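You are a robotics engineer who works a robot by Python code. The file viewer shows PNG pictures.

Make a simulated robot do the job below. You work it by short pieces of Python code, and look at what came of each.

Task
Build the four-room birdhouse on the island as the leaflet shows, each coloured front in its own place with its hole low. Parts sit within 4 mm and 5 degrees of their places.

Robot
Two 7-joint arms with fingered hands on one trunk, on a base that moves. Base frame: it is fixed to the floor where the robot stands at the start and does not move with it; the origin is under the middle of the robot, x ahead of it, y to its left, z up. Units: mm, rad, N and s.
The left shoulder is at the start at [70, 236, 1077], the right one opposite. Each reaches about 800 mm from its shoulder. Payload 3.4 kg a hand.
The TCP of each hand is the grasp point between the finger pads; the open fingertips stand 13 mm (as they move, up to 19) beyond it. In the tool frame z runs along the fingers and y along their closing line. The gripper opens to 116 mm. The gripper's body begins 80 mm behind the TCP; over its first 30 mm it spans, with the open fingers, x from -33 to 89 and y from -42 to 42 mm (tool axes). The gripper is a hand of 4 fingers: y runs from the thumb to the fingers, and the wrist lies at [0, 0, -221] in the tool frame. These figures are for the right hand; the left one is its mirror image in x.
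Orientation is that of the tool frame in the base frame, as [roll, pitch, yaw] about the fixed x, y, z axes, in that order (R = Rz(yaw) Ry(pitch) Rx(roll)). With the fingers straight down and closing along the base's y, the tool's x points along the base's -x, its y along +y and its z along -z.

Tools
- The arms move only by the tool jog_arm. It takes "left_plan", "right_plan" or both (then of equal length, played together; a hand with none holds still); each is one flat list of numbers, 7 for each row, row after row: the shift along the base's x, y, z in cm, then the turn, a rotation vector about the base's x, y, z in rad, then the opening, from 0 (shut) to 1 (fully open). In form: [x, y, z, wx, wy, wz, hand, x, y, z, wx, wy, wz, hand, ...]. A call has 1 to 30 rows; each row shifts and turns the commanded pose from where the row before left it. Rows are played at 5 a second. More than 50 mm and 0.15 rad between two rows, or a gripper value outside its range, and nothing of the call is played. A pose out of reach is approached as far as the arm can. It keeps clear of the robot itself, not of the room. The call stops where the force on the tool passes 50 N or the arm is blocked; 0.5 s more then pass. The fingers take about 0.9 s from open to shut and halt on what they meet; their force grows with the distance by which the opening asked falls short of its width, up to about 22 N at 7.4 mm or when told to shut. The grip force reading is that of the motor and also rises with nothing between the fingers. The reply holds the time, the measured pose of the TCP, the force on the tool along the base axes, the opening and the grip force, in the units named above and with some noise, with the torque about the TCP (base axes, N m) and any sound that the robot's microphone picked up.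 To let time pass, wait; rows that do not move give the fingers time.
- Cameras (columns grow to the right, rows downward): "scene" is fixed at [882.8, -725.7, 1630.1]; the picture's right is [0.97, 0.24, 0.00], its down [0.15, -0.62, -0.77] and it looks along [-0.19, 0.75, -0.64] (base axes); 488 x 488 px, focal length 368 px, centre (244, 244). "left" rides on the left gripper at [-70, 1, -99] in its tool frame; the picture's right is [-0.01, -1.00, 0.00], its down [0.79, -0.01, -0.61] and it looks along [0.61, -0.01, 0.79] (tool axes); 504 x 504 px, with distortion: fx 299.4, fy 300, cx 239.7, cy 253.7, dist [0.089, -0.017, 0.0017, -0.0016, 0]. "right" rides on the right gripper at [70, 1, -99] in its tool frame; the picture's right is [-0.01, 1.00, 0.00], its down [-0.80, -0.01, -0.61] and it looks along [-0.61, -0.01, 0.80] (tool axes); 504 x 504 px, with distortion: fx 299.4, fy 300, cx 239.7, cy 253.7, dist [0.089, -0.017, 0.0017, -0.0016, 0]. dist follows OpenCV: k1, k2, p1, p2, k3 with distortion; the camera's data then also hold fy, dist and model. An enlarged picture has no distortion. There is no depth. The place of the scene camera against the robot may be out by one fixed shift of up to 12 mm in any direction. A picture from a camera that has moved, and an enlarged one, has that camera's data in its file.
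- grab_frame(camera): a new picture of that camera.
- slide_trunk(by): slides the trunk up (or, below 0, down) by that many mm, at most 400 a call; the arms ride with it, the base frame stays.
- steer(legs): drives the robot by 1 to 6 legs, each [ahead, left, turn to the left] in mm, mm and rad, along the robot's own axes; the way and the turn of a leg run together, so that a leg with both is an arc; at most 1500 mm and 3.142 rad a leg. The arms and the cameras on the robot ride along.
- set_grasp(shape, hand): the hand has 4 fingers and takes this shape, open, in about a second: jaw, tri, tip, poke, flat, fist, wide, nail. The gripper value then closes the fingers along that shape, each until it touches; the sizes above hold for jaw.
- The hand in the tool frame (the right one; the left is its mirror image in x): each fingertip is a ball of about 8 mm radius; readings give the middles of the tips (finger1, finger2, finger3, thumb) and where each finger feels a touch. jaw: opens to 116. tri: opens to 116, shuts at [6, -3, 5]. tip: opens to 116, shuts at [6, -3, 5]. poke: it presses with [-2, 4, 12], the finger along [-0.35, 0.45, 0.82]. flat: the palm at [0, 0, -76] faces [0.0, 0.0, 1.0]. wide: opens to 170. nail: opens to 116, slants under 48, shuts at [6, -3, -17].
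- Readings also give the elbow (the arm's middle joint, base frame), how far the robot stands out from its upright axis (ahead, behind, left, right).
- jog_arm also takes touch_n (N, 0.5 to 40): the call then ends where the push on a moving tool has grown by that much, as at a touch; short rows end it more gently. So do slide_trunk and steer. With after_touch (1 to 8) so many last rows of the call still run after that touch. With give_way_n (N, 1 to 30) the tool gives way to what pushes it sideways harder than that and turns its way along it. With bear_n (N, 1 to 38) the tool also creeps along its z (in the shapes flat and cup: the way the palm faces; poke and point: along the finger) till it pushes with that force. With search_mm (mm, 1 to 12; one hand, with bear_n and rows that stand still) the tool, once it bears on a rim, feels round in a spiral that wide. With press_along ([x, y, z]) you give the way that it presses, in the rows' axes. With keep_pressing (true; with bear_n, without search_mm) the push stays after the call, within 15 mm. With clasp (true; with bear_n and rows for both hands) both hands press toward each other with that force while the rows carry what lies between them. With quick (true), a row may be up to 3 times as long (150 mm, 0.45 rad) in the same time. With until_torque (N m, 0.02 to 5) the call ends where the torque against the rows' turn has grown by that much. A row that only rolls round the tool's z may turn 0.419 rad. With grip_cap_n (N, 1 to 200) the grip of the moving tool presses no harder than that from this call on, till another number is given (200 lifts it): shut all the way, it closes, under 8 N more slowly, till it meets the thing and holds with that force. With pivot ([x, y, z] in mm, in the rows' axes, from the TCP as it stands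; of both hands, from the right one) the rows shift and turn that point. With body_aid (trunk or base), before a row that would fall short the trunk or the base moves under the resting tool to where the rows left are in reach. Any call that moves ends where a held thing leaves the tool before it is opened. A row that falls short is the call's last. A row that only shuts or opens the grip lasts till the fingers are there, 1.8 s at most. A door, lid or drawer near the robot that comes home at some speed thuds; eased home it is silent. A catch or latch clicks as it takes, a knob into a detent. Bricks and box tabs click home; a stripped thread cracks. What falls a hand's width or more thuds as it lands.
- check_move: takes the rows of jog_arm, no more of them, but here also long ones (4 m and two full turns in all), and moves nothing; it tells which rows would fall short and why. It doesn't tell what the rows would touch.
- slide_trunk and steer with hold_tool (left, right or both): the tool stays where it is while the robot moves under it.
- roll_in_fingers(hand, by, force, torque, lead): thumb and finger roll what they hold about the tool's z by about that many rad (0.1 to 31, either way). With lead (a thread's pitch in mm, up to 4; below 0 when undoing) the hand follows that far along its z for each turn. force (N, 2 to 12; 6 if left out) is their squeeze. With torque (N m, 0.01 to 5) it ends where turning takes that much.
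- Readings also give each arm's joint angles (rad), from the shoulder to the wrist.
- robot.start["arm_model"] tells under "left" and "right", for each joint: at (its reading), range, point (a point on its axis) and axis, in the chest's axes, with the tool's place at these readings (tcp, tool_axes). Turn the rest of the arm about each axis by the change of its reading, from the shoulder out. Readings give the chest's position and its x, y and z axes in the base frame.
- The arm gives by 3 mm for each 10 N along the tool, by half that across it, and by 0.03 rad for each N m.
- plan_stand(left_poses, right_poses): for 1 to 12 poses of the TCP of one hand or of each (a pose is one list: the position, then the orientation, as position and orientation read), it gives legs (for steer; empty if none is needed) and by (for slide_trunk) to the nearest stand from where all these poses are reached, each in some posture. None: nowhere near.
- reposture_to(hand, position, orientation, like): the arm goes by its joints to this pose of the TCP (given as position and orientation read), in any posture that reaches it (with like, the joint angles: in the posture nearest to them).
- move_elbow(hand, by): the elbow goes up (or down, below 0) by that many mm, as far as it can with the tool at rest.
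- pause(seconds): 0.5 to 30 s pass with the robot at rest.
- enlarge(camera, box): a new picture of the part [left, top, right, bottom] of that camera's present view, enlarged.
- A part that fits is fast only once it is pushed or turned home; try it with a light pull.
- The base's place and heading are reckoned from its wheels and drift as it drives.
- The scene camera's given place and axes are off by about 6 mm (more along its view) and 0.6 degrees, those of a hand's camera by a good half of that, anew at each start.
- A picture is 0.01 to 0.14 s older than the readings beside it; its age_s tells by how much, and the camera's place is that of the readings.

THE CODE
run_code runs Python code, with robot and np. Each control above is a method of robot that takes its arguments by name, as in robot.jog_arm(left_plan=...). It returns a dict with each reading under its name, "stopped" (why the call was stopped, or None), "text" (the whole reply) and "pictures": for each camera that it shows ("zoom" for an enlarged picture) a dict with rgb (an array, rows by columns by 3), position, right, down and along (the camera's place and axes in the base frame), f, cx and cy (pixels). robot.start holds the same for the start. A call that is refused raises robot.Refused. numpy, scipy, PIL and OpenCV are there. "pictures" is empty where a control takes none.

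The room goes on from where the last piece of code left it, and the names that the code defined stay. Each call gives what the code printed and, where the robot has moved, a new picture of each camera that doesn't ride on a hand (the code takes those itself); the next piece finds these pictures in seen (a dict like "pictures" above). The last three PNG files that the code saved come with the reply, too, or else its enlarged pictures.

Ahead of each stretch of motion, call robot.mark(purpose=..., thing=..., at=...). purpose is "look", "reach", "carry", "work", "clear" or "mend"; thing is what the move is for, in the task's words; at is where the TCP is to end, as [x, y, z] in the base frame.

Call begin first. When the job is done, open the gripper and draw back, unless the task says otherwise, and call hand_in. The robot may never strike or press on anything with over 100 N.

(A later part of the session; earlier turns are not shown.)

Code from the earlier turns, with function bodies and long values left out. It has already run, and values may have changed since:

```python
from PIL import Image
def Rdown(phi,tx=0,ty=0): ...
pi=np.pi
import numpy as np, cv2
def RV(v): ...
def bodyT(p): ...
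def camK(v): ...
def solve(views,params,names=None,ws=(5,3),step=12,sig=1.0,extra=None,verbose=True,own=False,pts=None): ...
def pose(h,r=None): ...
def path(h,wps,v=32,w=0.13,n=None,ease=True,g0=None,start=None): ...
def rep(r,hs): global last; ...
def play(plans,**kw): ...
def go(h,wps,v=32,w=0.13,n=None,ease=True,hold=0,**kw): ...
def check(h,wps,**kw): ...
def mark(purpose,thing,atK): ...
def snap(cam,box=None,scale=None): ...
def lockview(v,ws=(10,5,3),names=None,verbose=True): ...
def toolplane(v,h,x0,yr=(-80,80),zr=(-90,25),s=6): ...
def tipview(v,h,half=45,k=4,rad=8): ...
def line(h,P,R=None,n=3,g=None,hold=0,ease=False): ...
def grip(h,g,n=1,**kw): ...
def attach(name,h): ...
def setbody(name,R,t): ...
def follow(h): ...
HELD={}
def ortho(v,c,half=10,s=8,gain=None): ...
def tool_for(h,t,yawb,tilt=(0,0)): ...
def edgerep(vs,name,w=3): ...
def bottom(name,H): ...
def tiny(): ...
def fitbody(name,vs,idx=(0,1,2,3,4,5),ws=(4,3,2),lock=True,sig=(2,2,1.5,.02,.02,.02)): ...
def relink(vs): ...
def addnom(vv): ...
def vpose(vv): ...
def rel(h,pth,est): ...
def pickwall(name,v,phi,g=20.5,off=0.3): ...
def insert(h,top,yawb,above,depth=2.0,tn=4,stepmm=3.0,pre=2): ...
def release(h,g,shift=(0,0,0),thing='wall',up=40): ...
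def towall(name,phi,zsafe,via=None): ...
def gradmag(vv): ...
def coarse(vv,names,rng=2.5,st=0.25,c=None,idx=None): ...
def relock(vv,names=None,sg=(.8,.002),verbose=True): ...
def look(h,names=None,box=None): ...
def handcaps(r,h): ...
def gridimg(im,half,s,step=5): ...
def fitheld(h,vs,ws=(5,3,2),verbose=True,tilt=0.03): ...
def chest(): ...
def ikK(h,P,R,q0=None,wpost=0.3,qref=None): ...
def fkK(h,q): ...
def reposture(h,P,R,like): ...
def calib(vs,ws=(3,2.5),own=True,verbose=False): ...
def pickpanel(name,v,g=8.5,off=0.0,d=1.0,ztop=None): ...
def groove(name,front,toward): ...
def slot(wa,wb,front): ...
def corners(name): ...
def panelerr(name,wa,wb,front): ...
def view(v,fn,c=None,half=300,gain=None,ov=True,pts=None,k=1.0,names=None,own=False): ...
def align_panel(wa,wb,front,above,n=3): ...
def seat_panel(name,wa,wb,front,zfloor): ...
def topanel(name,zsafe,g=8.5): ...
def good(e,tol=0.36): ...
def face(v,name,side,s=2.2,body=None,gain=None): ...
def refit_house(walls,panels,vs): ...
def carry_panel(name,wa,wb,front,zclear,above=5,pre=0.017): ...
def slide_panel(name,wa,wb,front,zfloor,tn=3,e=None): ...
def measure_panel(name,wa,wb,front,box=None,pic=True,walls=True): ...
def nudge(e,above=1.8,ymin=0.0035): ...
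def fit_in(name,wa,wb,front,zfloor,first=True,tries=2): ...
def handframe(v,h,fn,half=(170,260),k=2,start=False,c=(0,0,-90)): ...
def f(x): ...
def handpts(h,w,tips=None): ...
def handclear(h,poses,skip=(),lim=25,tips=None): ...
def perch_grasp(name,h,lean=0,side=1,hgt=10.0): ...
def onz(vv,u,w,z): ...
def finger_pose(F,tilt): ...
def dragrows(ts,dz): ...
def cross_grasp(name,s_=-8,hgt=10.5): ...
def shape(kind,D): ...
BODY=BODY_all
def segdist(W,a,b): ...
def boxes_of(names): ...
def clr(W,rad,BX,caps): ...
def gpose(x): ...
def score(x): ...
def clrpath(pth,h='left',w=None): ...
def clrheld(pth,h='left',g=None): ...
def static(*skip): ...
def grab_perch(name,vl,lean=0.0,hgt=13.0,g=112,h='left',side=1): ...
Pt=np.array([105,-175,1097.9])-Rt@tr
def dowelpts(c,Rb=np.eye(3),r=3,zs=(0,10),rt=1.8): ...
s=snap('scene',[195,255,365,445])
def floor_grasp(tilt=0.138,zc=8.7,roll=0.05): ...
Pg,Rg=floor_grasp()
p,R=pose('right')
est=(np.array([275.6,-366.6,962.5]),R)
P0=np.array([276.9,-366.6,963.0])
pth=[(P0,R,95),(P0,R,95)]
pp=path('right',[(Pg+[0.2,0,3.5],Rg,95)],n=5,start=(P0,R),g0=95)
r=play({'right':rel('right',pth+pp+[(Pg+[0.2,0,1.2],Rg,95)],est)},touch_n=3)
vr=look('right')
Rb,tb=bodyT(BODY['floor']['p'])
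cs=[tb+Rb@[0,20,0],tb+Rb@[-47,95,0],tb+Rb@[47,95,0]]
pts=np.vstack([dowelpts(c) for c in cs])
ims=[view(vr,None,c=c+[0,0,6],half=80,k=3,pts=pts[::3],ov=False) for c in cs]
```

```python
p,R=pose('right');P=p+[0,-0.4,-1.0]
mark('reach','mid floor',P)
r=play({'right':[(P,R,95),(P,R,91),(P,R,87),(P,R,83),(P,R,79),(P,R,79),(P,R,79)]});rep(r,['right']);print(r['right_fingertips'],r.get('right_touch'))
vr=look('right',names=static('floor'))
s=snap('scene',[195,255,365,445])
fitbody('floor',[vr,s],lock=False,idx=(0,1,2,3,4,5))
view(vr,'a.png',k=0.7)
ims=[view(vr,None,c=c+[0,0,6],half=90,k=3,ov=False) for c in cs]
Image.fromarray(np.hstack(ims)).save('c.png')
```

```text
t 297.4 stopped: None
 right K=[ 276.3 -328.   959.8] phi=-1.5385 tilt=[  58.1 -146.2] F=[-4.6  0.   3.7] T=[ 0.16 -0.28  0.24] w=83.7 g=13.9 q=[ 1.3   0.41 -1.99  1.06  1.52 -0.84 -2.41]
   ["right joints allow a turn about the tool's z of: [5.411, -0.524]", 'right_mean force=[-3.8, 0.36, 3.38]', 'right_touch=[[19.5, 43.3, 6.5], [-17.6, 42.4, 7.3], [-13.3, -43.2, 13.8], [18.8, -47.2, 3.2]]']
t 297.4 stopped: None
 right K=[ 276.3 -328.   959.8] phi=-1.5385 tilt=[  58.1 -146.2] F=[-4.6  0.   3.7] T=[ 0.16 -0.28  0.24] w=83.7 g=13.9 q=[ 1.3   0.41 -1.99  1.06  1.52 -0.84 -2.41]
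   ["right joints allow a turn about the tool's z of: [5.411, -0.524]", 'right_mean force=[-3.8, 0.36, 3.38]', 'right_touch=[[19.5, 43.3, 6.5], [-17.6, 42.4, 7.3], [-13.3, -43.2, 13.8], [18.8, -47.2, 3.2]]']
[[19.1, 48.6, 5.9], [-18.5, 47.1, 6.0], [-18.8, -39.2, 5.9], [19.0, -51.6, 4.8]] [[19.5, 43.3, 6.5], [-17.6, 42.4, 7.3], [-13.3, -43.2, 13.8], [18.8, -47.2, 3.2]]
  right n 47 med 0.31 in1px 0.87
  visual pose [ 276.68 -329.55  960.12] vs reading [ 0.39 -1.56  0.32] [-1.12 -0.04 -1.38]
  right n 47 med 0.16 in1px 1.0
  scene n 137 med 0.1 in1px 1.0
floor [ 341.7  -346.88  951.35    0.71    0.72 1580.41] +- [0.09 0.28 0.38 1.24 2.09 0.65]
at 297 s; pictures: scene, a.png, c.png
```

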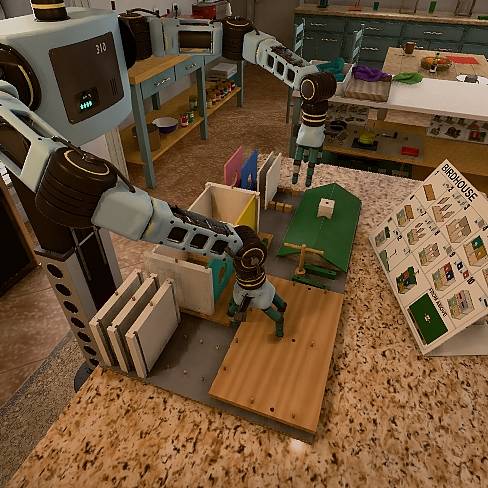

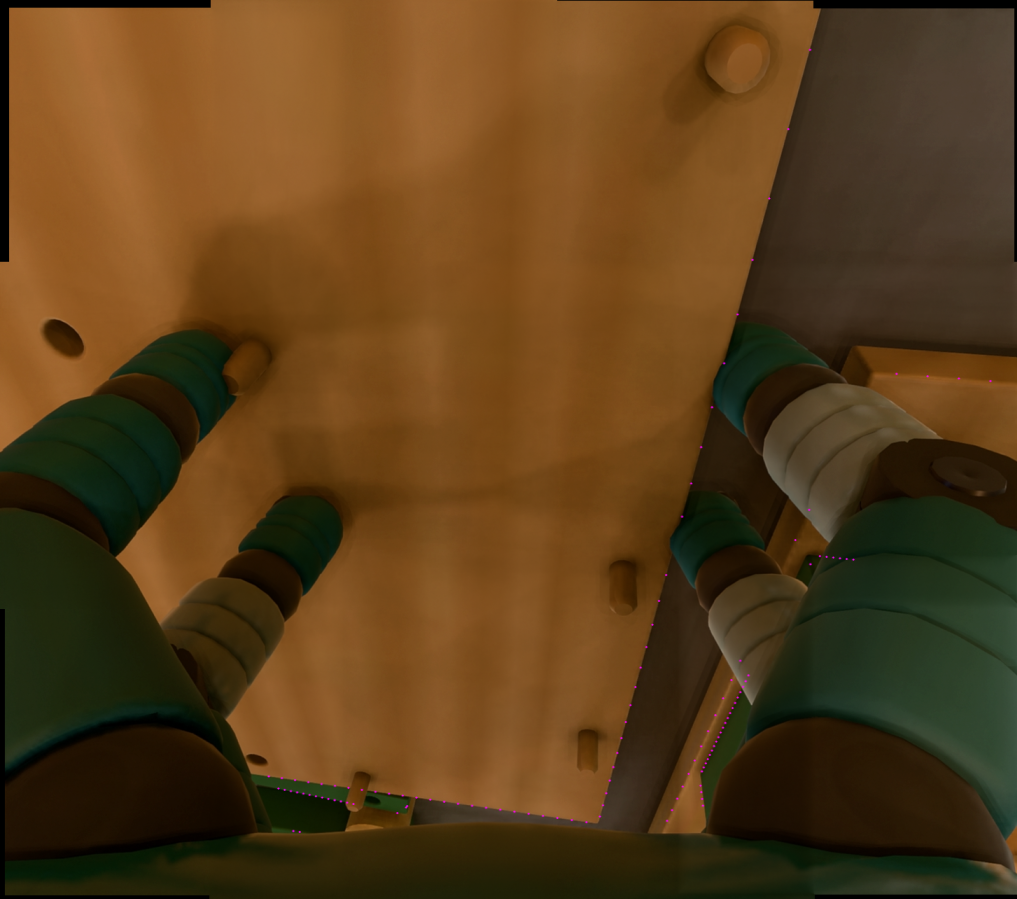

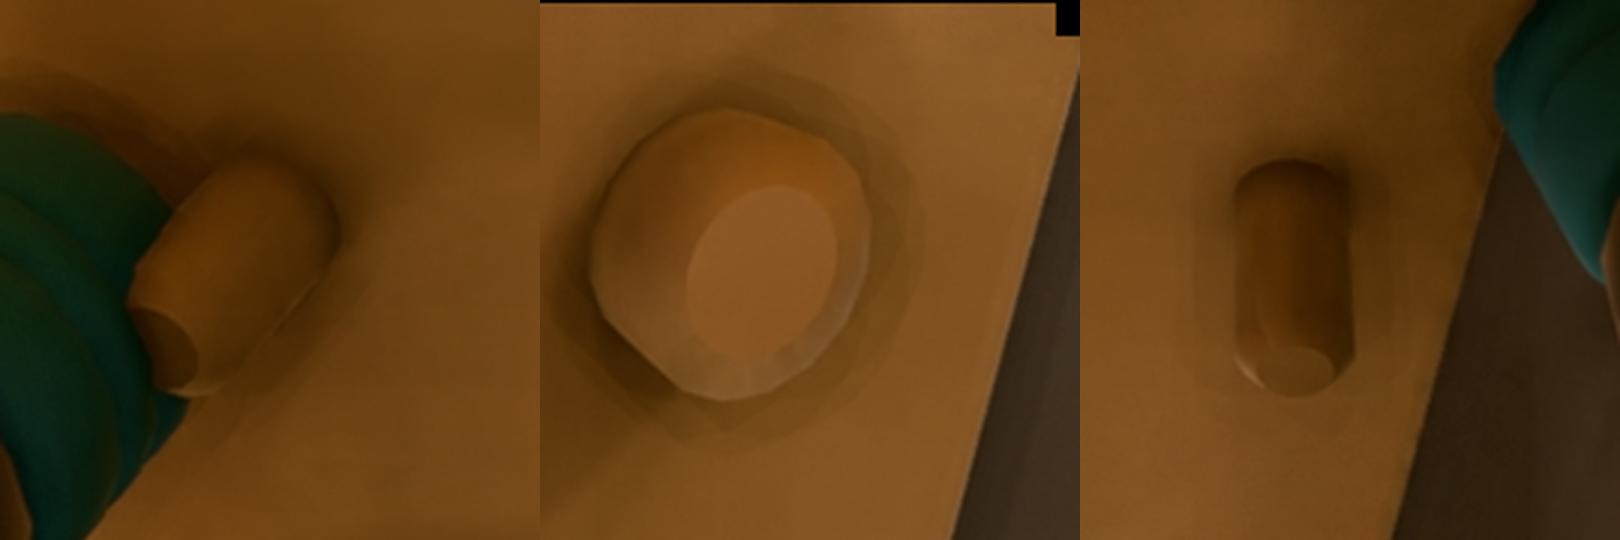

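```python
attach('floor','right')
p,R=pose('right');mark('carry','mid floor',Pt)
r=play({'right':[(p+[1.0,0,d],R,79) for d in (1.0,3.5,7,11,11,11)]});follow('right');rep(r,['right']);print(r['right_fingertips'],r.get('right_touch'))
vr=look('right',names=static('floor'))
s=snap('scene',[195,255,365,445])
def fitfloor(vs,ws=(12,8,5,3,2),tilt=0.08,name='floor',h='right'):
    b=BODY[name]['p'];p0=np.array(b)
    cov=solve(vs,[(b,i,p0[i],sg) for i,sg in zip(range(6),[4,4,5,tilt,tilt,.04])],names=[name],ws=ws,step=7,verbose=True)
    if h: attach(name,h)
    sc=np.array([1,1,1,1e3,1e3,1e3]);print(name,'pose',np.array(b)*sc,'change',(np.array(b)-p0)*sc,'+-',cov*sc)
fitfloor([vr,s])
view(vr,'a.png',k=0.7);view(s,'b.png',k=0.9)
```

```text
t 299.0 stopped: stopped in row 6 (right hand): the held thing left the tool; the commanded pose is now the measured one
 right K=[ 278.7 -329.9  968.3] phi=-1.5485 tilt=[  48.6 -137.1] F=[-0.9 -0.3 -0.3] T=[ 0.03  0.   -0.01] w=79.4 g=0.1 q=[ 1.32  0.42 -1.98  1.09  1.52 -0.87 -2.4 ]
   ["right joints allow a turn about the tool's z of: [5.411, -0.524]", 'right_mean force=[-2.96, 1.12, 0.91]']
t 299.0 stopped: stopped in row 6 (right hand): the held thing left the tool; the commanded pose is now the measured one
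 right K=[ 278.7 -329.9  968.3] phi=-1.5485 tilt=[  48.6 -137.1] F=[-0.9 -0.3 -0.3] T=[ 0.03  0.   -0.01] w=79.4 g=0.1 q=[ 1.32  0.42 -1.98  1.09  1.52 -0.87 -2.4 ]
   ["right joints allow a turn about the tool's z of: [5.411, -0.524]", 'right_mean force=[-2.96, 1.12, 0.91]']
[[18.6, 48.7, 3.6], [-18.9, 46.6, 5.0], [-18.8, -47.2, 5.5], [17.8, -47.1, 4.9]] None
  right n 42 med 0.18 in1px 0.86
  visual pose [ 278.71 -329.81  968.53] vs reading [-0.01  0.13  0.23] [ 2.04 -1.07  0.68]
  right n 16 med 0.31 in1px 0.81
  scene n 25 med 0.42 in1px 0.72
floor pose [ 343.91 -347.    954.42   16.05   42.79 1567.16] change [ 0.05  2.52 -4.95 23.56 32.27 -3.74] +- [0.32 0.76 0.98 3.73 4.55 2.22]
at 299 s; pictures: scene, a.png, b.png
```

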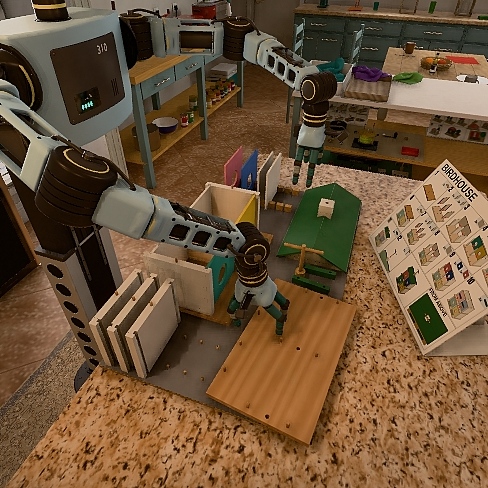

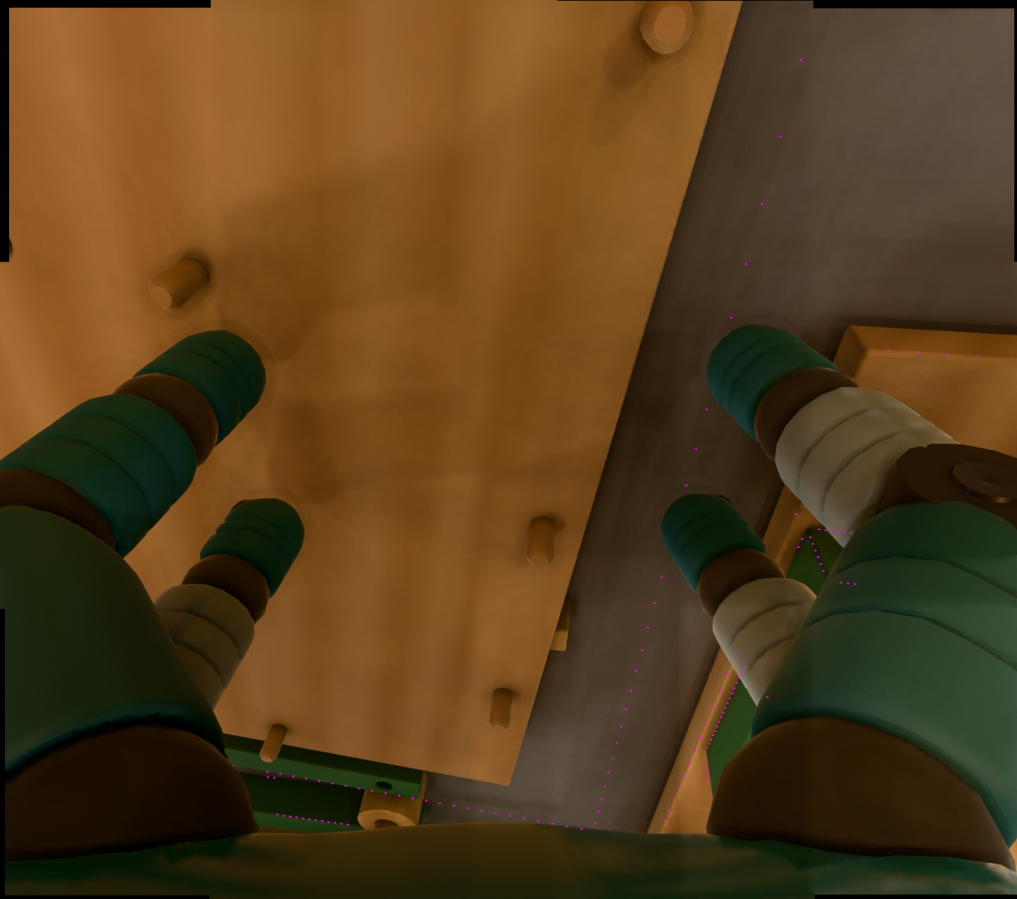

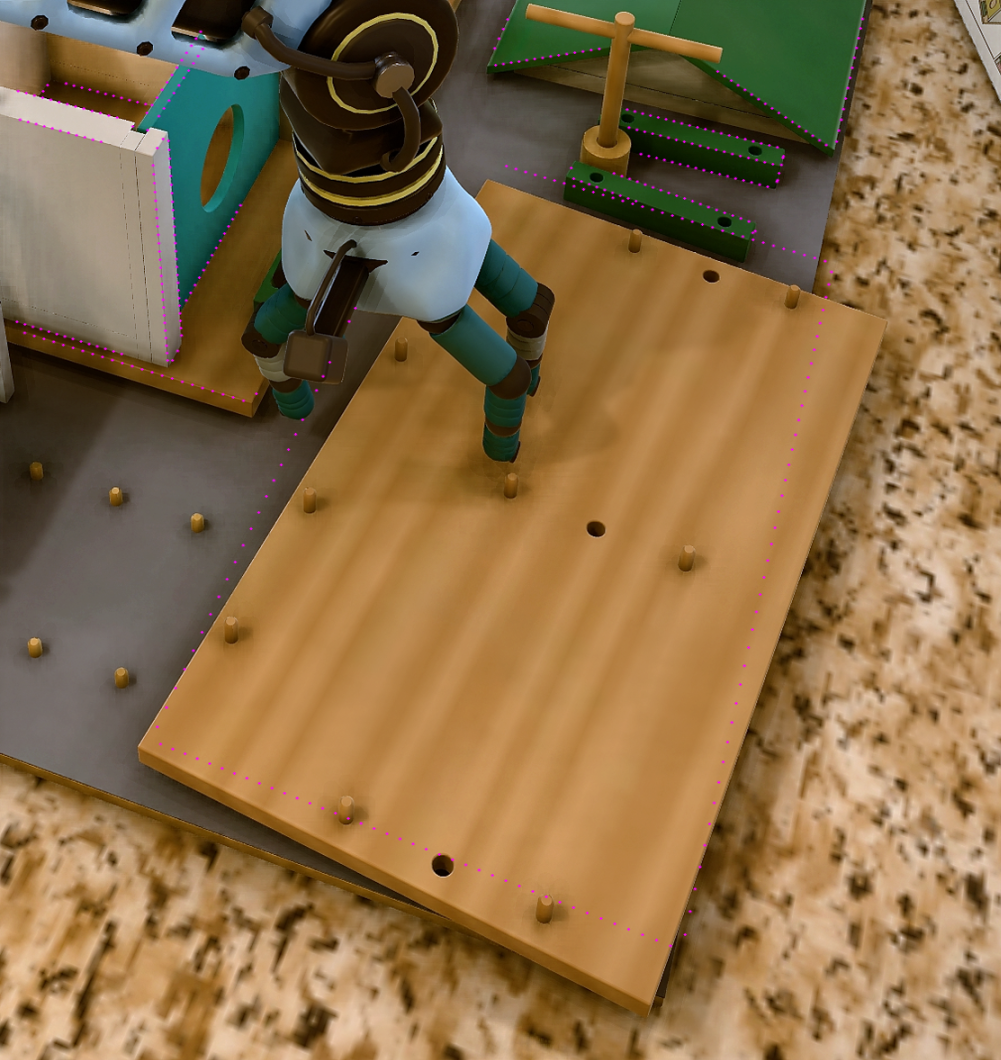

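```python
HELD.pop('right',None)
cam=camK(s)
cs4=[onz(s,u/0.9,w/0.9,951.8) for u,w in [(139,746),(647,995),(886,320),(487,180)]];print(np.round(cs4,1))
c=np.mean(cs4,0);d=(np.array(cs4[3])-cs4[0])+(np.array(cs4[2])-cs4[1])
BODY['floor']['p'][:]=[c[0],c[1],951.8,0,0,np.arctan2(d[1],d[0])]
fitbody('floor',[vr,s],lock=False,ws=(8,5,3,2),idx=(0,1,2,3,4,5))
for n in ('c3','c4','c1'): fitbody(n,[s,vr],lock=False,idx=(0,1,5))
view(s,'b.png',k=0.9)
s2=snap('scene',[190,380,330,470]);view(s2,'a.png',k=1.0,ov=False)
```

```text
[[ 233.8 -523.4  951.8]
 [ 439.7 -543.8  951.8]
 [ 478.7 -199.3  951.8]
 [ 271.6 -177.1  951.8]]
  right n 45 med 0.35 in1px 1.0
  scene n 144 med 0.19 in1px 1.0
floor [ 356.59 -361.71  952.01   -1.09    2.33 1462.88] +- [0.07 0.32 0.47 1.51 2.28 0.68]
  scene n 94 med 0.4 in1px 0.97
  right n 56 med 0.62 in1px 0.93
c3 [ 358.12 -150.19  943.46    0.      0.   -117.47] +- [0.22 0.13 4.65]
  scene n 78 med 0.35 in1px 1.0
  right n 24 med 0.28 in1px 0.96
c4 [363.35 -96.09 943.49   0.     0.    -5.03] +- [0.39 0.16 6.64]
  right n 33 med 0.28 in1px 0.82
c1 [ 200.09 -256.79  963.95    0.      0.   1573.74] +- [0.09 0.24 2.45]
at 299 s; pictures: b.png, a.png
```

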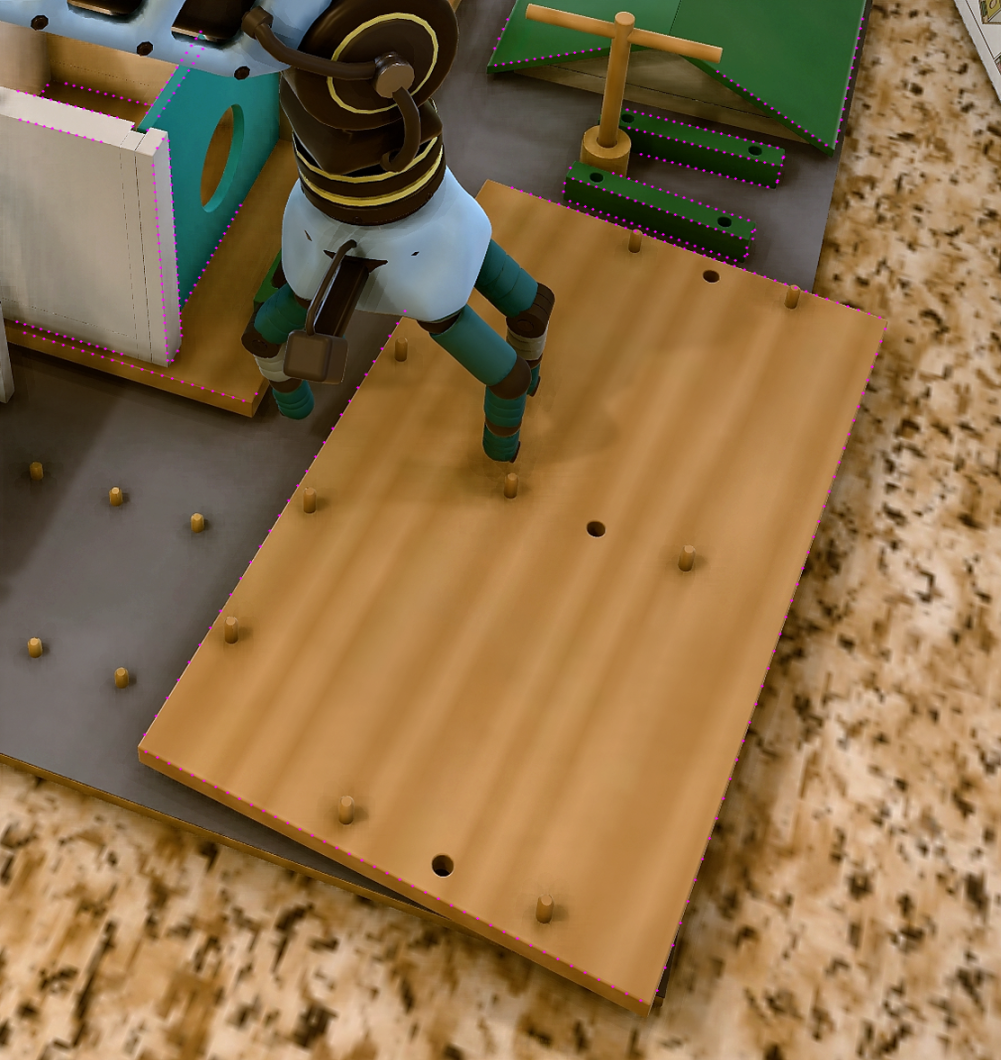

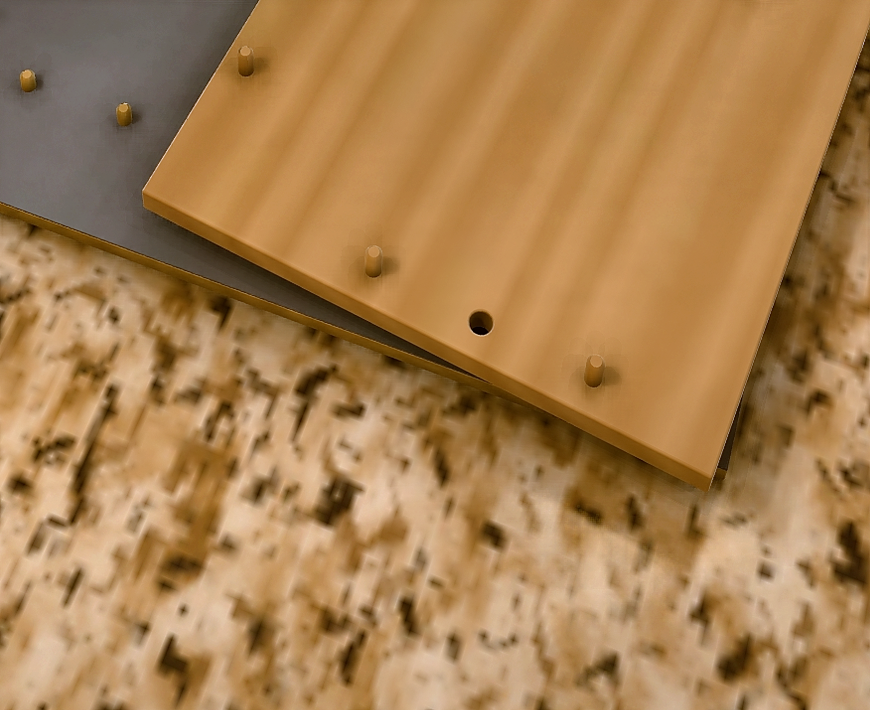

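```python
BODY['floor']['p'][:]=[356.55,-361.7,951.8,0,0,1.463]
def floor_grasp(tilt=0.165,zc=9.2,roll=0.135,yaw=0.09,ang=0.04,g=96,xt=18.2):
    Rb,tb=bodyT(BODY['floor']['p'])
    R=RV(-Rb[:,0]*tilt)@Rdown(BODY['floor']['p'][5]-pi+yaw)@RV([0,-roll,0])
    cd=tb+Rb@[-11*np.sin(ang),20-11*np.cos(ang),zc]     # thumb centre at first touch
    # span so that finger1 just touches the edge
    w=(113-(20-11*np.cos(ang)))/(R[:,1]@Rb[:,1])
    return cd-R@[xt,-w/2,5],R,w-16
Pg,Rg,w=floor_grasp();Rb,tb=bodyT(BODY['floor']['p'])
print(Pg,w,[(Rb.T@(Pg+Rg@[x,y,5]-tb)).round(1) for x,y in ((19,w/2+8),(-19,w/2+8),(-19,-39.5),(18.2,-w/2-8))])
p,R=pose('right');est=vpose(vr)
up=Pg+[0,0,22]
pth=path('right',[(est[0]+[3,-2,13],est[1],88,8),(up,Rg,97,6),(Pg+[0,0,12],Rg,97)],v=9,start=est)
pth+=[(Pg+[0,0,d],Rg,97) for d in (8,5,2.5)]
print(len(pth),handclear('right',pth))
mark('mend','mid floor',Pg)
r=play({'right':rel('right',pth,est)},touch_n=3);rep(r,['right']);print(r['right_fingertips'],r.get('right_touch'))
vr=look('right')
cs=[tb+Rb@[0,20,0],tb+Rb@[-47,95,0],tb+Rb@[47,95,0]]
pts=np.vstack([dowelpts(c) for c in cs]);print(Pg)
view(vr,'a.png',k=0.7)
ims=[view(vr,None,c=c+[0,0,6],half=80,k=3,pts=pts[::3],ov=False) for c in cs]
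Image.fromarray(np.hstack(ims)).save('c.png')
```

```text
[ 294.46 -342.82  959.39] 89.85142814856597 [array([-10.7, 112.9,  -8.2]), array([ 26.8, 117.1,  -3.7]), array([35.1, 26.3, 11.4]), array([-0.4,  9. ,  9.2])]
10 {'tray': 11.5, 'base': 17.8, 'floor': 3.5, 'c1': 12.7}
t 301.7 stopped: None
 right K=[ 294.7 -341.9  961.6] phi=-1.5635 tilt=[ 123.2 -163. ] F=[ 0.4  0.  -1. ] T=[0.02 0.01 0.01] w=97.9 g=0.1 q=[ 1.26  0.44 -1.91  1.    1.58 -0.82 -2.52]
   ["right joints allow a turn about the tool's z of: [5.585, -0.349]"]
t 301.7 stopped: None
 right K=[ 294.7 -341.9  961.6] phi=-1.5635 tilt=[ 123.2 -163. ] F=[ 0.4  0.  -1. ] T=[0.02 0.01 0.01] w=97.9 g=0.1 q=[ 1.26  0.44 -1.91  1.    1.58 -0.82 -2.52]
   ["right joints allow a turn about the tool's z of: [5.585, -0.349]"]
[[19.2, 55.9, 4.8], [-19.3, 55.6, 5.4], [-18.8, -55.7, 5.6], [17.7, -55.8, 4.5]] None
  right n 120 med 0.27 in1px 0.95
  visual pose [ 294.13 -343.53  962.55] vs reading [-0.55 -1.62  0.95] [-3.43 -0.17 -0.49]
[ 294.46 -342.82  959.39]
at 302 s; pictures: scene, a.png, c.png
```

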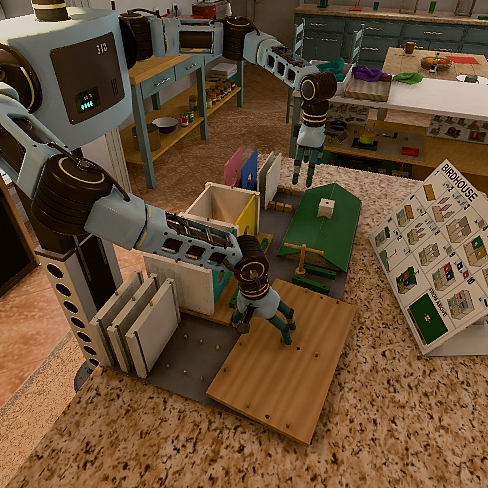

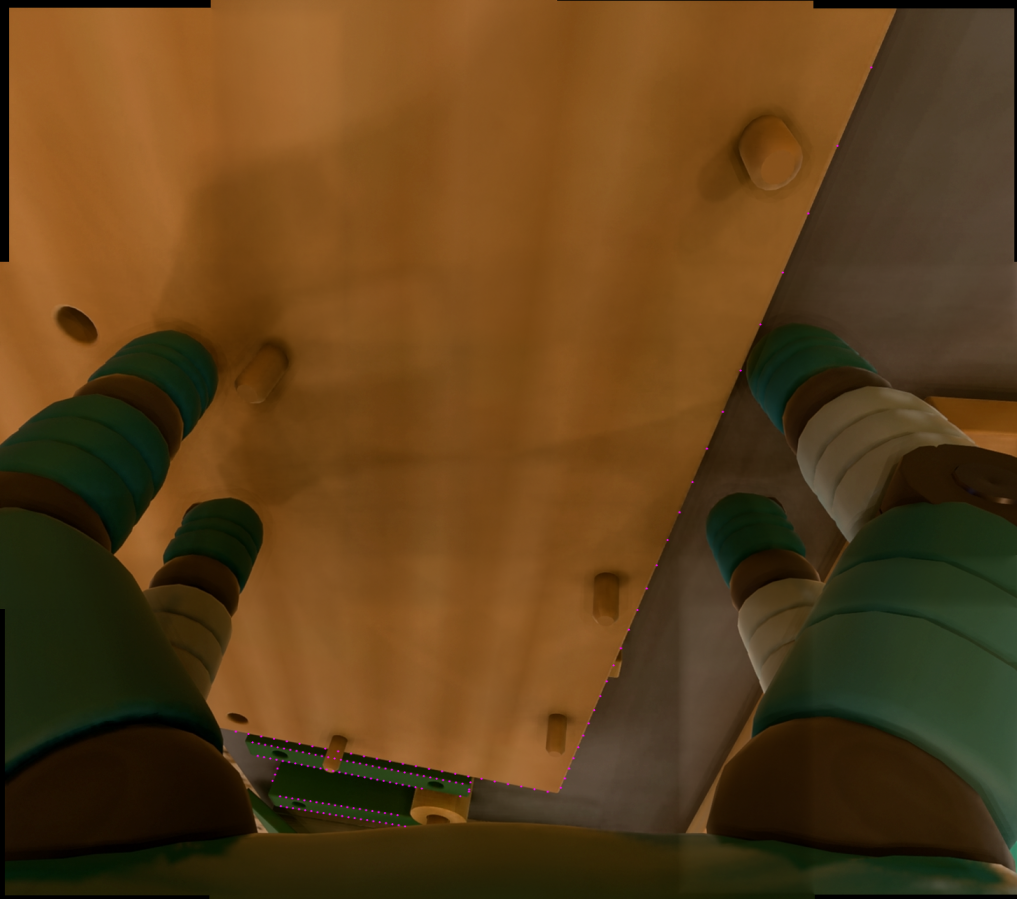

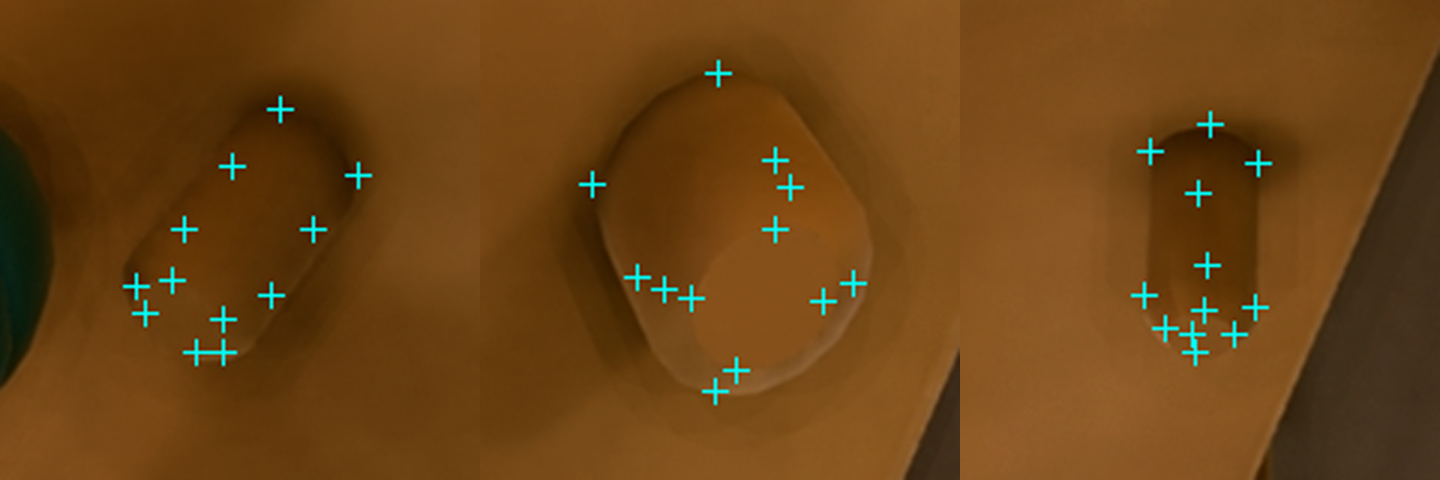

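```python
def tipcheck(v,h,tips,fn='a.png',rad=8,half=90,k=2.5,idx=(3,0,2,1)):
    t,Rt=vpose(v);cam=camK(v);ims=[]
    for i in idx:
        c=t+Rt@np.array(tips[i]);d=c-cam['t'];d/=np.linalg.norm(d);e1=np.cross(d,[0,0,1]);e1/=np.linalg.norm(e1);e2=np.cross(d,e1)
        pts=np.array([c]+[c+rad*(np.cos(a)*e1+np.sin(a)*e2) for a in np.linspace(0,2*pi,12,endpoint=False)])
        im=view(v,None,c=c,half=half,k=k,pts=pts,ov=False);ims.append(np.clip(im.astype(float)*1.8,0,255).astype(np.uint8))
    Image.fromarray(np.hstack(ims)).save(fn)
tipcheck(vr,'right',[[19,56,5],[-19,56,5],[-19,-56,5],[19,-56,5]])
```

```text
at 302 s; pictures: a.png
```

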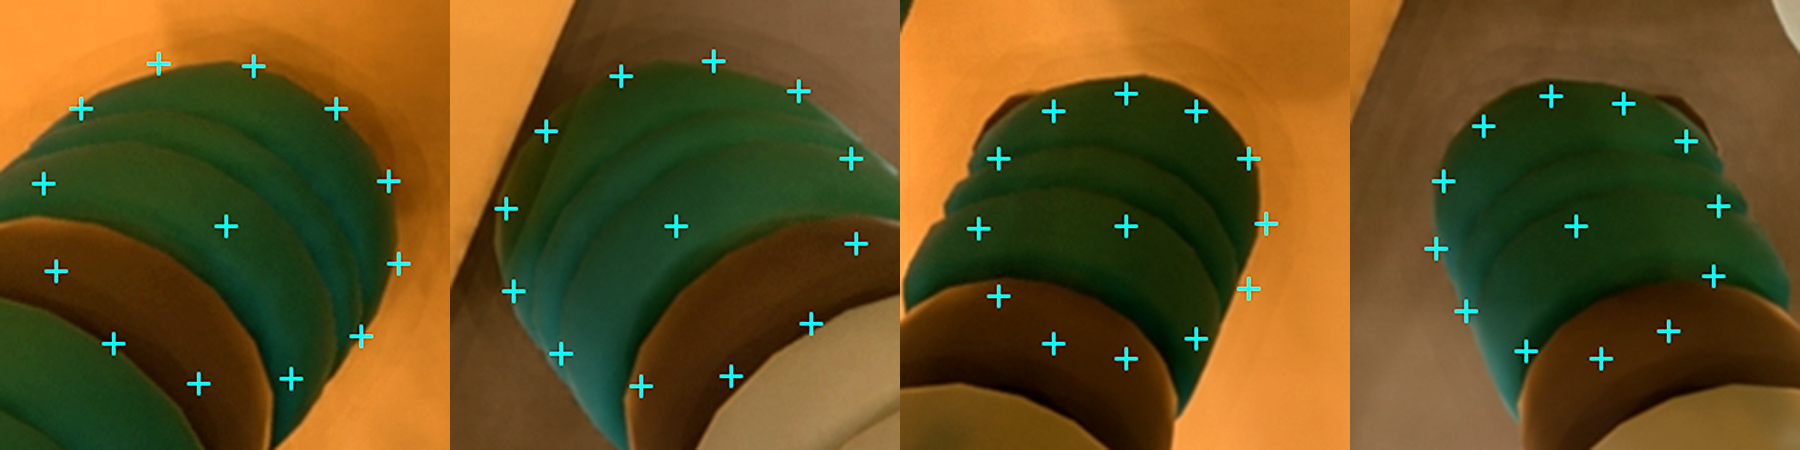

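```python
Pg,Rg,w=floor_grasp(xt=18.6);est=vpose(vr)
Pq=Pg+[-0.6,0,0]
r=play({'right':rel('right',[(Pq+[0,0,d],Rg,97) for d in (1.8,0.6,-0.2,-0.2)],est)},touch_n=3);rep(r,['right']);print(r['right_fingertips'],r.get('right_touch'))
vr=look('right');t,Rt=vpose(vr)
def inplate(t,Rt,tips):
    Rb,tb=bodyT(BODY['floor']['p']);return [(Rb.T@(t+Rt@np.array(q)-tb)).round(1) for q in tips]
print(Pg,inplate(t,Rt,[[19,52.5,5],[-19,52.5,5],[-19,-39.5,5],[18.6,-53,5]]))
ims=[view(vr,None,c=c+[0,0,6],half=80,k=3,pts=pts[::3],ov=False) for c in cs]
Image.fromarray(np.hstack(ims)).save('c.png')
```

```text
t 302.7 stopped: None
 right K=[ 293.1 -342.2  959.6] phi=-1.5635 tilt=[ 123.2 -163. ] F=[0.  0.5 0.4] T=[ 0.02  0.02 -0.04] w=97.9 g=0.1 q=[ 1.25  0.44 -1.91  0.99  1.58 -0.81 -2.53]
   ["right joints allow a turn about the tool's z of: [5.585, -0.349]"]
t 302.7 stopped: None
 right K=[ 293.1 -342.2  959.6] phi=-1.5635 tilt=[ 123.2 -163. ] F=[0.  0.5 0.4] T=[ 0.02  0.02 -0.04] w=97.9 g=0.1 q=[ 1.25  0.44 -1.91  0.99  1.58 -0.81 -2.53]
   ["right joints allow a turn about the tool's z of: [5.585, -0.349]"]
[[19.2, 55.9, 4.8], [-19.3, 55.6, 5.4], [-18.8, -55.7, 5.6], [17.7, -55.8, 4.5]] None
  right n 112 med 0.18 in1px 0.97
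  visual pose [ 293.91 -342.71  959.41] vs reading [ 0.82 -0.54 -0.19] [-3.17  0.97 -0.37]
[ 294.46 -342.42  959.44] [array([-10.8, 113. ,  -8.1]), array([ 26.7, 117.3,  -3.5]), array([35.2, 26.9, 11.4]), array([-0.6,  9.4,  9. ])]
at 303 s; pictures: scene, c.png
```

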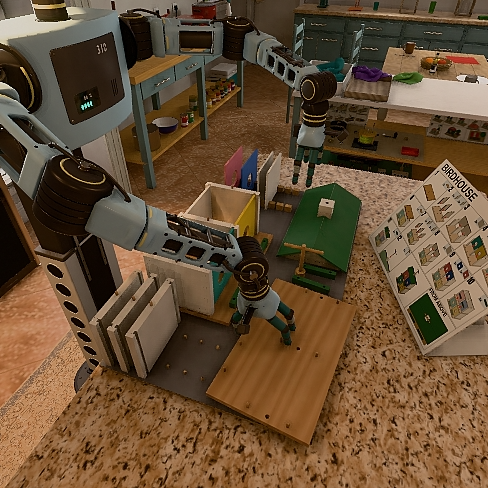

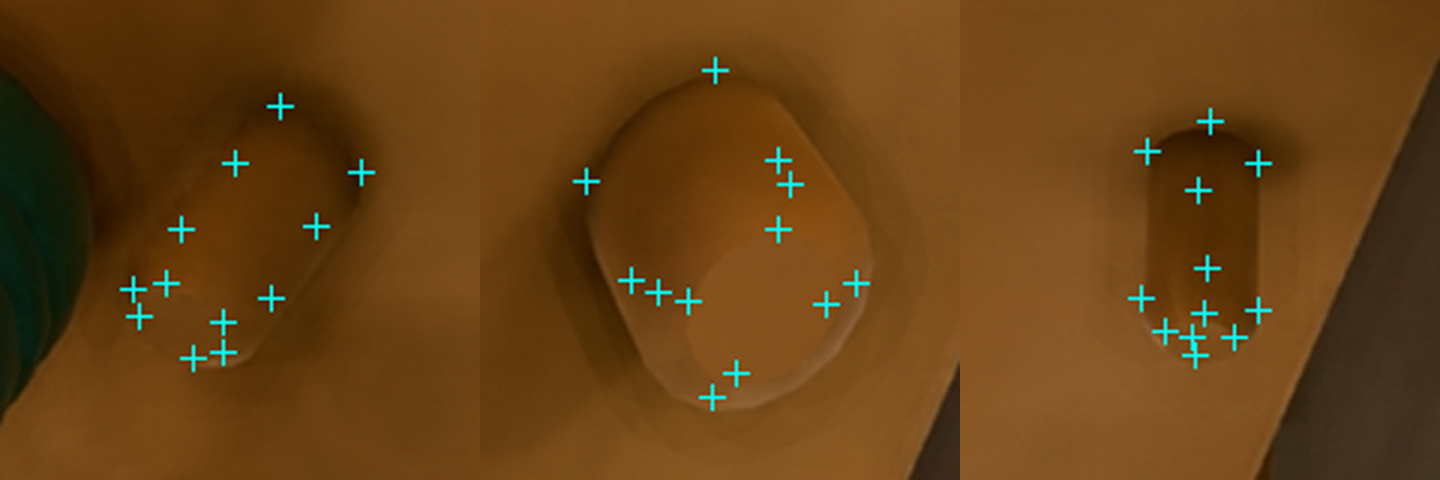

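```python
p,R=pose('right');P=p+[0,0,-0.3]
r=play({'right':[(P,R,g) for g in (93,89,85,80,80,80)]});rep(r,['right']);print(r['right_fingertips'],r.get('right_touch'))
vr=look('right',names=static('floor'))
s=snap('scene',[195,255,365,445])
fitbody('floor',[vr,s],lock=False,idx=(0,1,2,3,4,5))
t,Rt=vpose(vr);print(inplate(t,Rt,r['right_fingertips']))
view(vr,'a.png',k=0.7)
def contactpic(v):
    t,Rt=vpose(v);return np.clip(view(v,None,c=t+Rt@[19,-45,5],half=110,k=2.5,ov=False).astype(float)*1.8,0,255).astype(np.uint8)
CP=[contactpic(vr)];Image.fromarray(np.hstack(CP)).save('c.png')
```

```text
t 304.8 stopped: None
 right K=[ 293.4 -342.4  960. ] phi=-1.5745 tilt=[ 116.5 -165.3] F=[ 0.2 -1.5  2.2] T=[-0.01  0.01 -0.13] w=90.1 g=15.8 q=[ 1.25  0.44 -1.91  0.99  1.58 -0.81 -2.52]
   ["right joints allow a turn about the tool's z of: [5.585, -0.349]", 'right_mean force=[-2.08, -0.55, 1.33]', 'right_touch=[[19.3, 43.4, 5.8], [-18.8, 38.9, 6.4], None, [17.2, -47.3, 2.6]]']
t 304.8 stopped: None
 right K=[ 293.4 -342.4  960. ] phi=-1.5745 tilt=[ 116.5 -165.3] F=[ 0.2 -1.5  2.2] T=[-0.01  0.01 -0.13] w=90.1 g=15.8 q=[ 1.25  0.44 -1.91  0.99  1.58 -0.81 -2.52]
   ["right joints allow a turn about the tool's z of: [5.585, -0.349]", 'right_mean force=[-2.08, -0.55, 1.33]', 'right_touch=[[19.3, 43.4, 5.8], [-18.8, 38.9, 6.4], None, [17.2, -47.3, 2.6]]']
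[[19.6, 48.4, 5.3], [-18.7, 46.0, 6.4], [-19.6, -48.3, 6.0], [19.5, -52.8, 4.3]] [[19.3, 43.4, 5.8], [-18.8, 38.9, 6.4], None, [17.2, -47.3, 2.6]]
  right n 67 med 0.36 in1px 0.96
  visual pose [ 294.69 -342.62  959.2 ] vs reading [ 1.26 -0.17 -0.8 ] [ 3.09 -0.51  3.29]
  right n 27 med 0.1 in1px 0.96
  scene n 80 med 0.08 in1px 0.97
floor [ 356.61 -361.07  951.67   -0.66   -0.05 1461.99] +- [0.32 0.38 0.55 2.03 3.08 2.41]
[array([-11.2, 108.2,  -8. ]), array([ 27. , 109.8,  -4. ]), array([36. , 17.3, 12. ]), array([-2.5,  8.9,  9.6])]
at 305 s; pictures: scene, a.png, c.png
```

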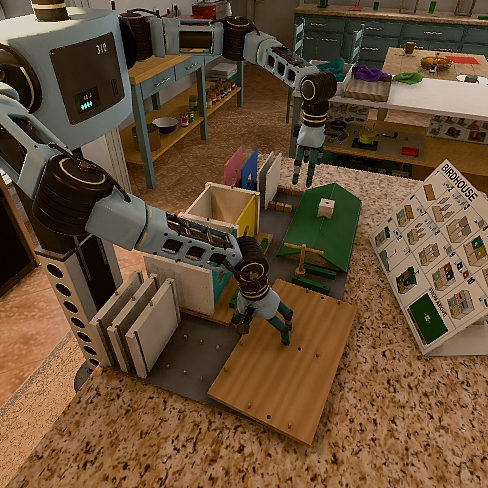

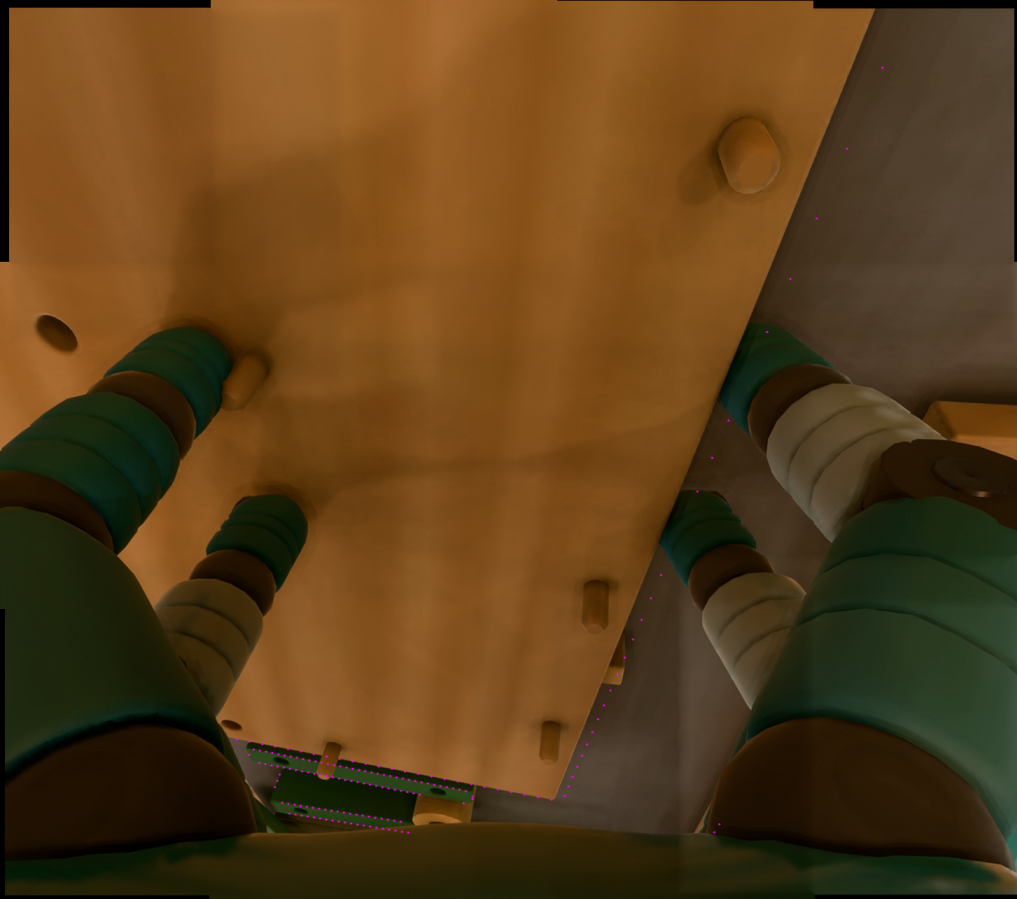

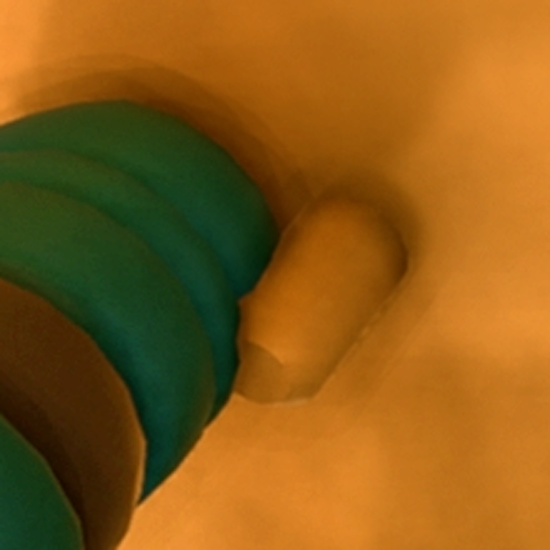

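```python
BODY['floor']['p'][0]+=3.5
fitbody('floor',[vr,s],lock=False,idx=(0,1,2,3,4,5),ws=(10,6,3,2))
t,Rt=vpose(vr);print(inplate(t,Rt,r['right_fingertips']))
r=robot.pause(seconds=1.0);last.update(r);rep(r,['right']);print(r['right_fingertips'],r.get('right_touch'))
vr=look('right',names=static('floor'));s=snap('scene',[195,255,365,445])
fitbody('floor',[vr,s],lock=False,idx=(0,1,2,3,4,5),ws=(10,6,3,2))
t,Rt=vpose(vr);print(inplate(t,Rt,r['right_fingertips']))
CP.append(contactpic(vr));Image.fromarray(np.hstack(CP)).save('c.png')
```

```text
right n 45 med 0.24 in1px 0.8
  scene n 139 med 0.12 in1px 0.96
floor [ 359.48 -361.37  951.64   -0.63   -1.29 1461.06] +- [0.08 0.26 0.37 1.34 2.   0.68]
[array([-11.3, 111.1,  -7.8]), array([ 26.8, 112.7,  -3.8]), array([35.9, 20.2, 12. ]), array([-2.5, 11.8,  9.7])]
t 305.8 stopped: None
 right K=[ 293.2 -341.3  962.5] phi=-1.5715 tilt=[ 114.9 -171.8] F=[-5.6  0.4 10.6] T=[-0.07 -0.13 -0.07] w=37.0 g=2.3 q=[ 1.26  0.44 -1.92  1.    1.57 -0.81 -2.51]
   ['right_mean force=[-4.68, -0.19, 6.4]', 'right_touch=[[19.5, 21.2, 6.3], [-16.9, 18.5, 9.1], None, [24.3, -28.1, 11.3]]']
[[19.2, 27.8, 4.6], [-19.3, 19.4, 1.9], [-19.4, -18.6, 3.0], [18.8, -25.5, 3.2]] [[19.5, 21.2, 6.3], [-16.9, 18.5, 9.1], None, [24.3, -28.1, 11.3]]
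  right n 59 med 0.23 in1px 0.97
  visual pose [ 293.29 -340.36  962.62] vs reading [0.09 0.9  0.12] [ 0.8  -2.27 -1.43]
  right n 17 med 0.99 in1px 0.53
  scene n 73 med 0.27 in1px 0.81
floor [ 359.89 -357.82  948.84   22.54  -15.92 1466.53] +- [1.99 0.61 0.9  3.06 5.47 3.54]
[array([-10.1,  92.6,   3.7]), array([28.5, 88.6, 11.4]), array([31.9, 51.1, 16.3]), array([-5.4, 40.4, 13.5])]
at 306 s; pictures: scene, c.png
```

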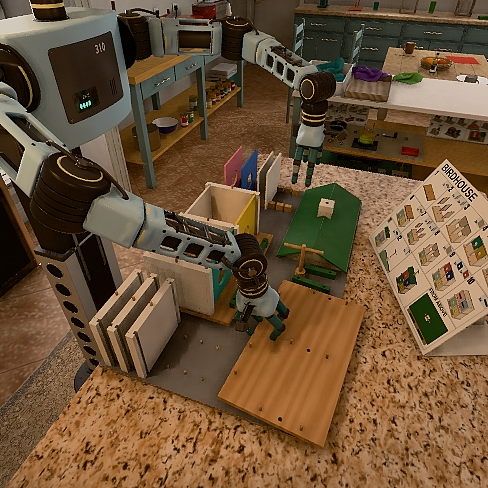

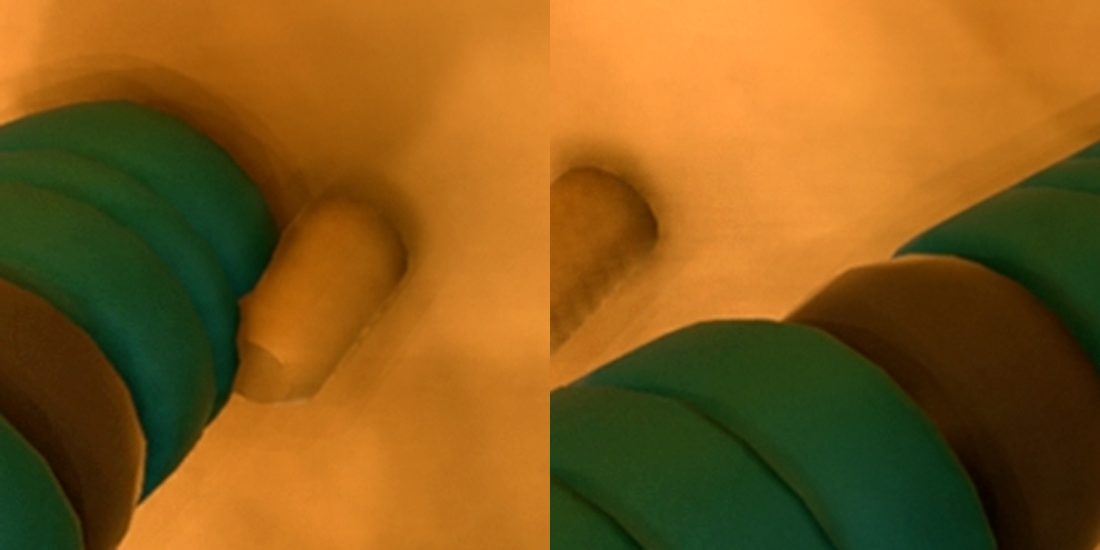

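```python
p,R=pose('right');mark('mend','mid floor',p+[0,0,40])
r=play({'right':[(p+[0,0,1],R,44),(p+[0,0,6],R,46),(p+[0,0,15],R,48),(p+[0,0,28],R,60),(p+[0,0,38],R,80)]});rep(r,['right'])
vr=look('right',names=static('floor'));s=snap('scene',[205,255,385,455])
view(s,'b.png',k=0.8);view(vr,'a.png',k=0.7)
```

```text
t 307.5 stopped: None
 right K=[ 294.1 -342.1  996.8] phi=-1.5695 tilt=[ 117.3 -165.7] F=[-0.3 -0.4 -0.1] T=[0.   0.06 0.  ] w=78.8 g=0.0 q=[ 1.36  0.51 -1.95  1.15  1.58 -0.86 -2.44]
   ["right joints allow a turn about the tool's z of: [5.411, -0.524]"]
t 307.5 stopped: None
 right K=[ 294.1 -342.1  996.8] phi=-1.5695 tilt=[ 117.3 -165.7] F=[-0.3 -0.4 -0.1] T=[0.   0.06 0.  ] w=78.8 g=0.0 q=[ 1.36  0.51 -1.95  1.15  1.58 -0.86 -2.44]
   ["right joints allow a turn about the tool's z of: [5.411, -0.524]"]
  right n 150 med 0.39 in1px 0.89
  visual pose [ 292.95 -342.4   996.88] vs reading [-1.14 -0.33  0.07] [ 1.92 -1.26 -2.86]
at 307 s; pictures: scene, b.png, a.png
```

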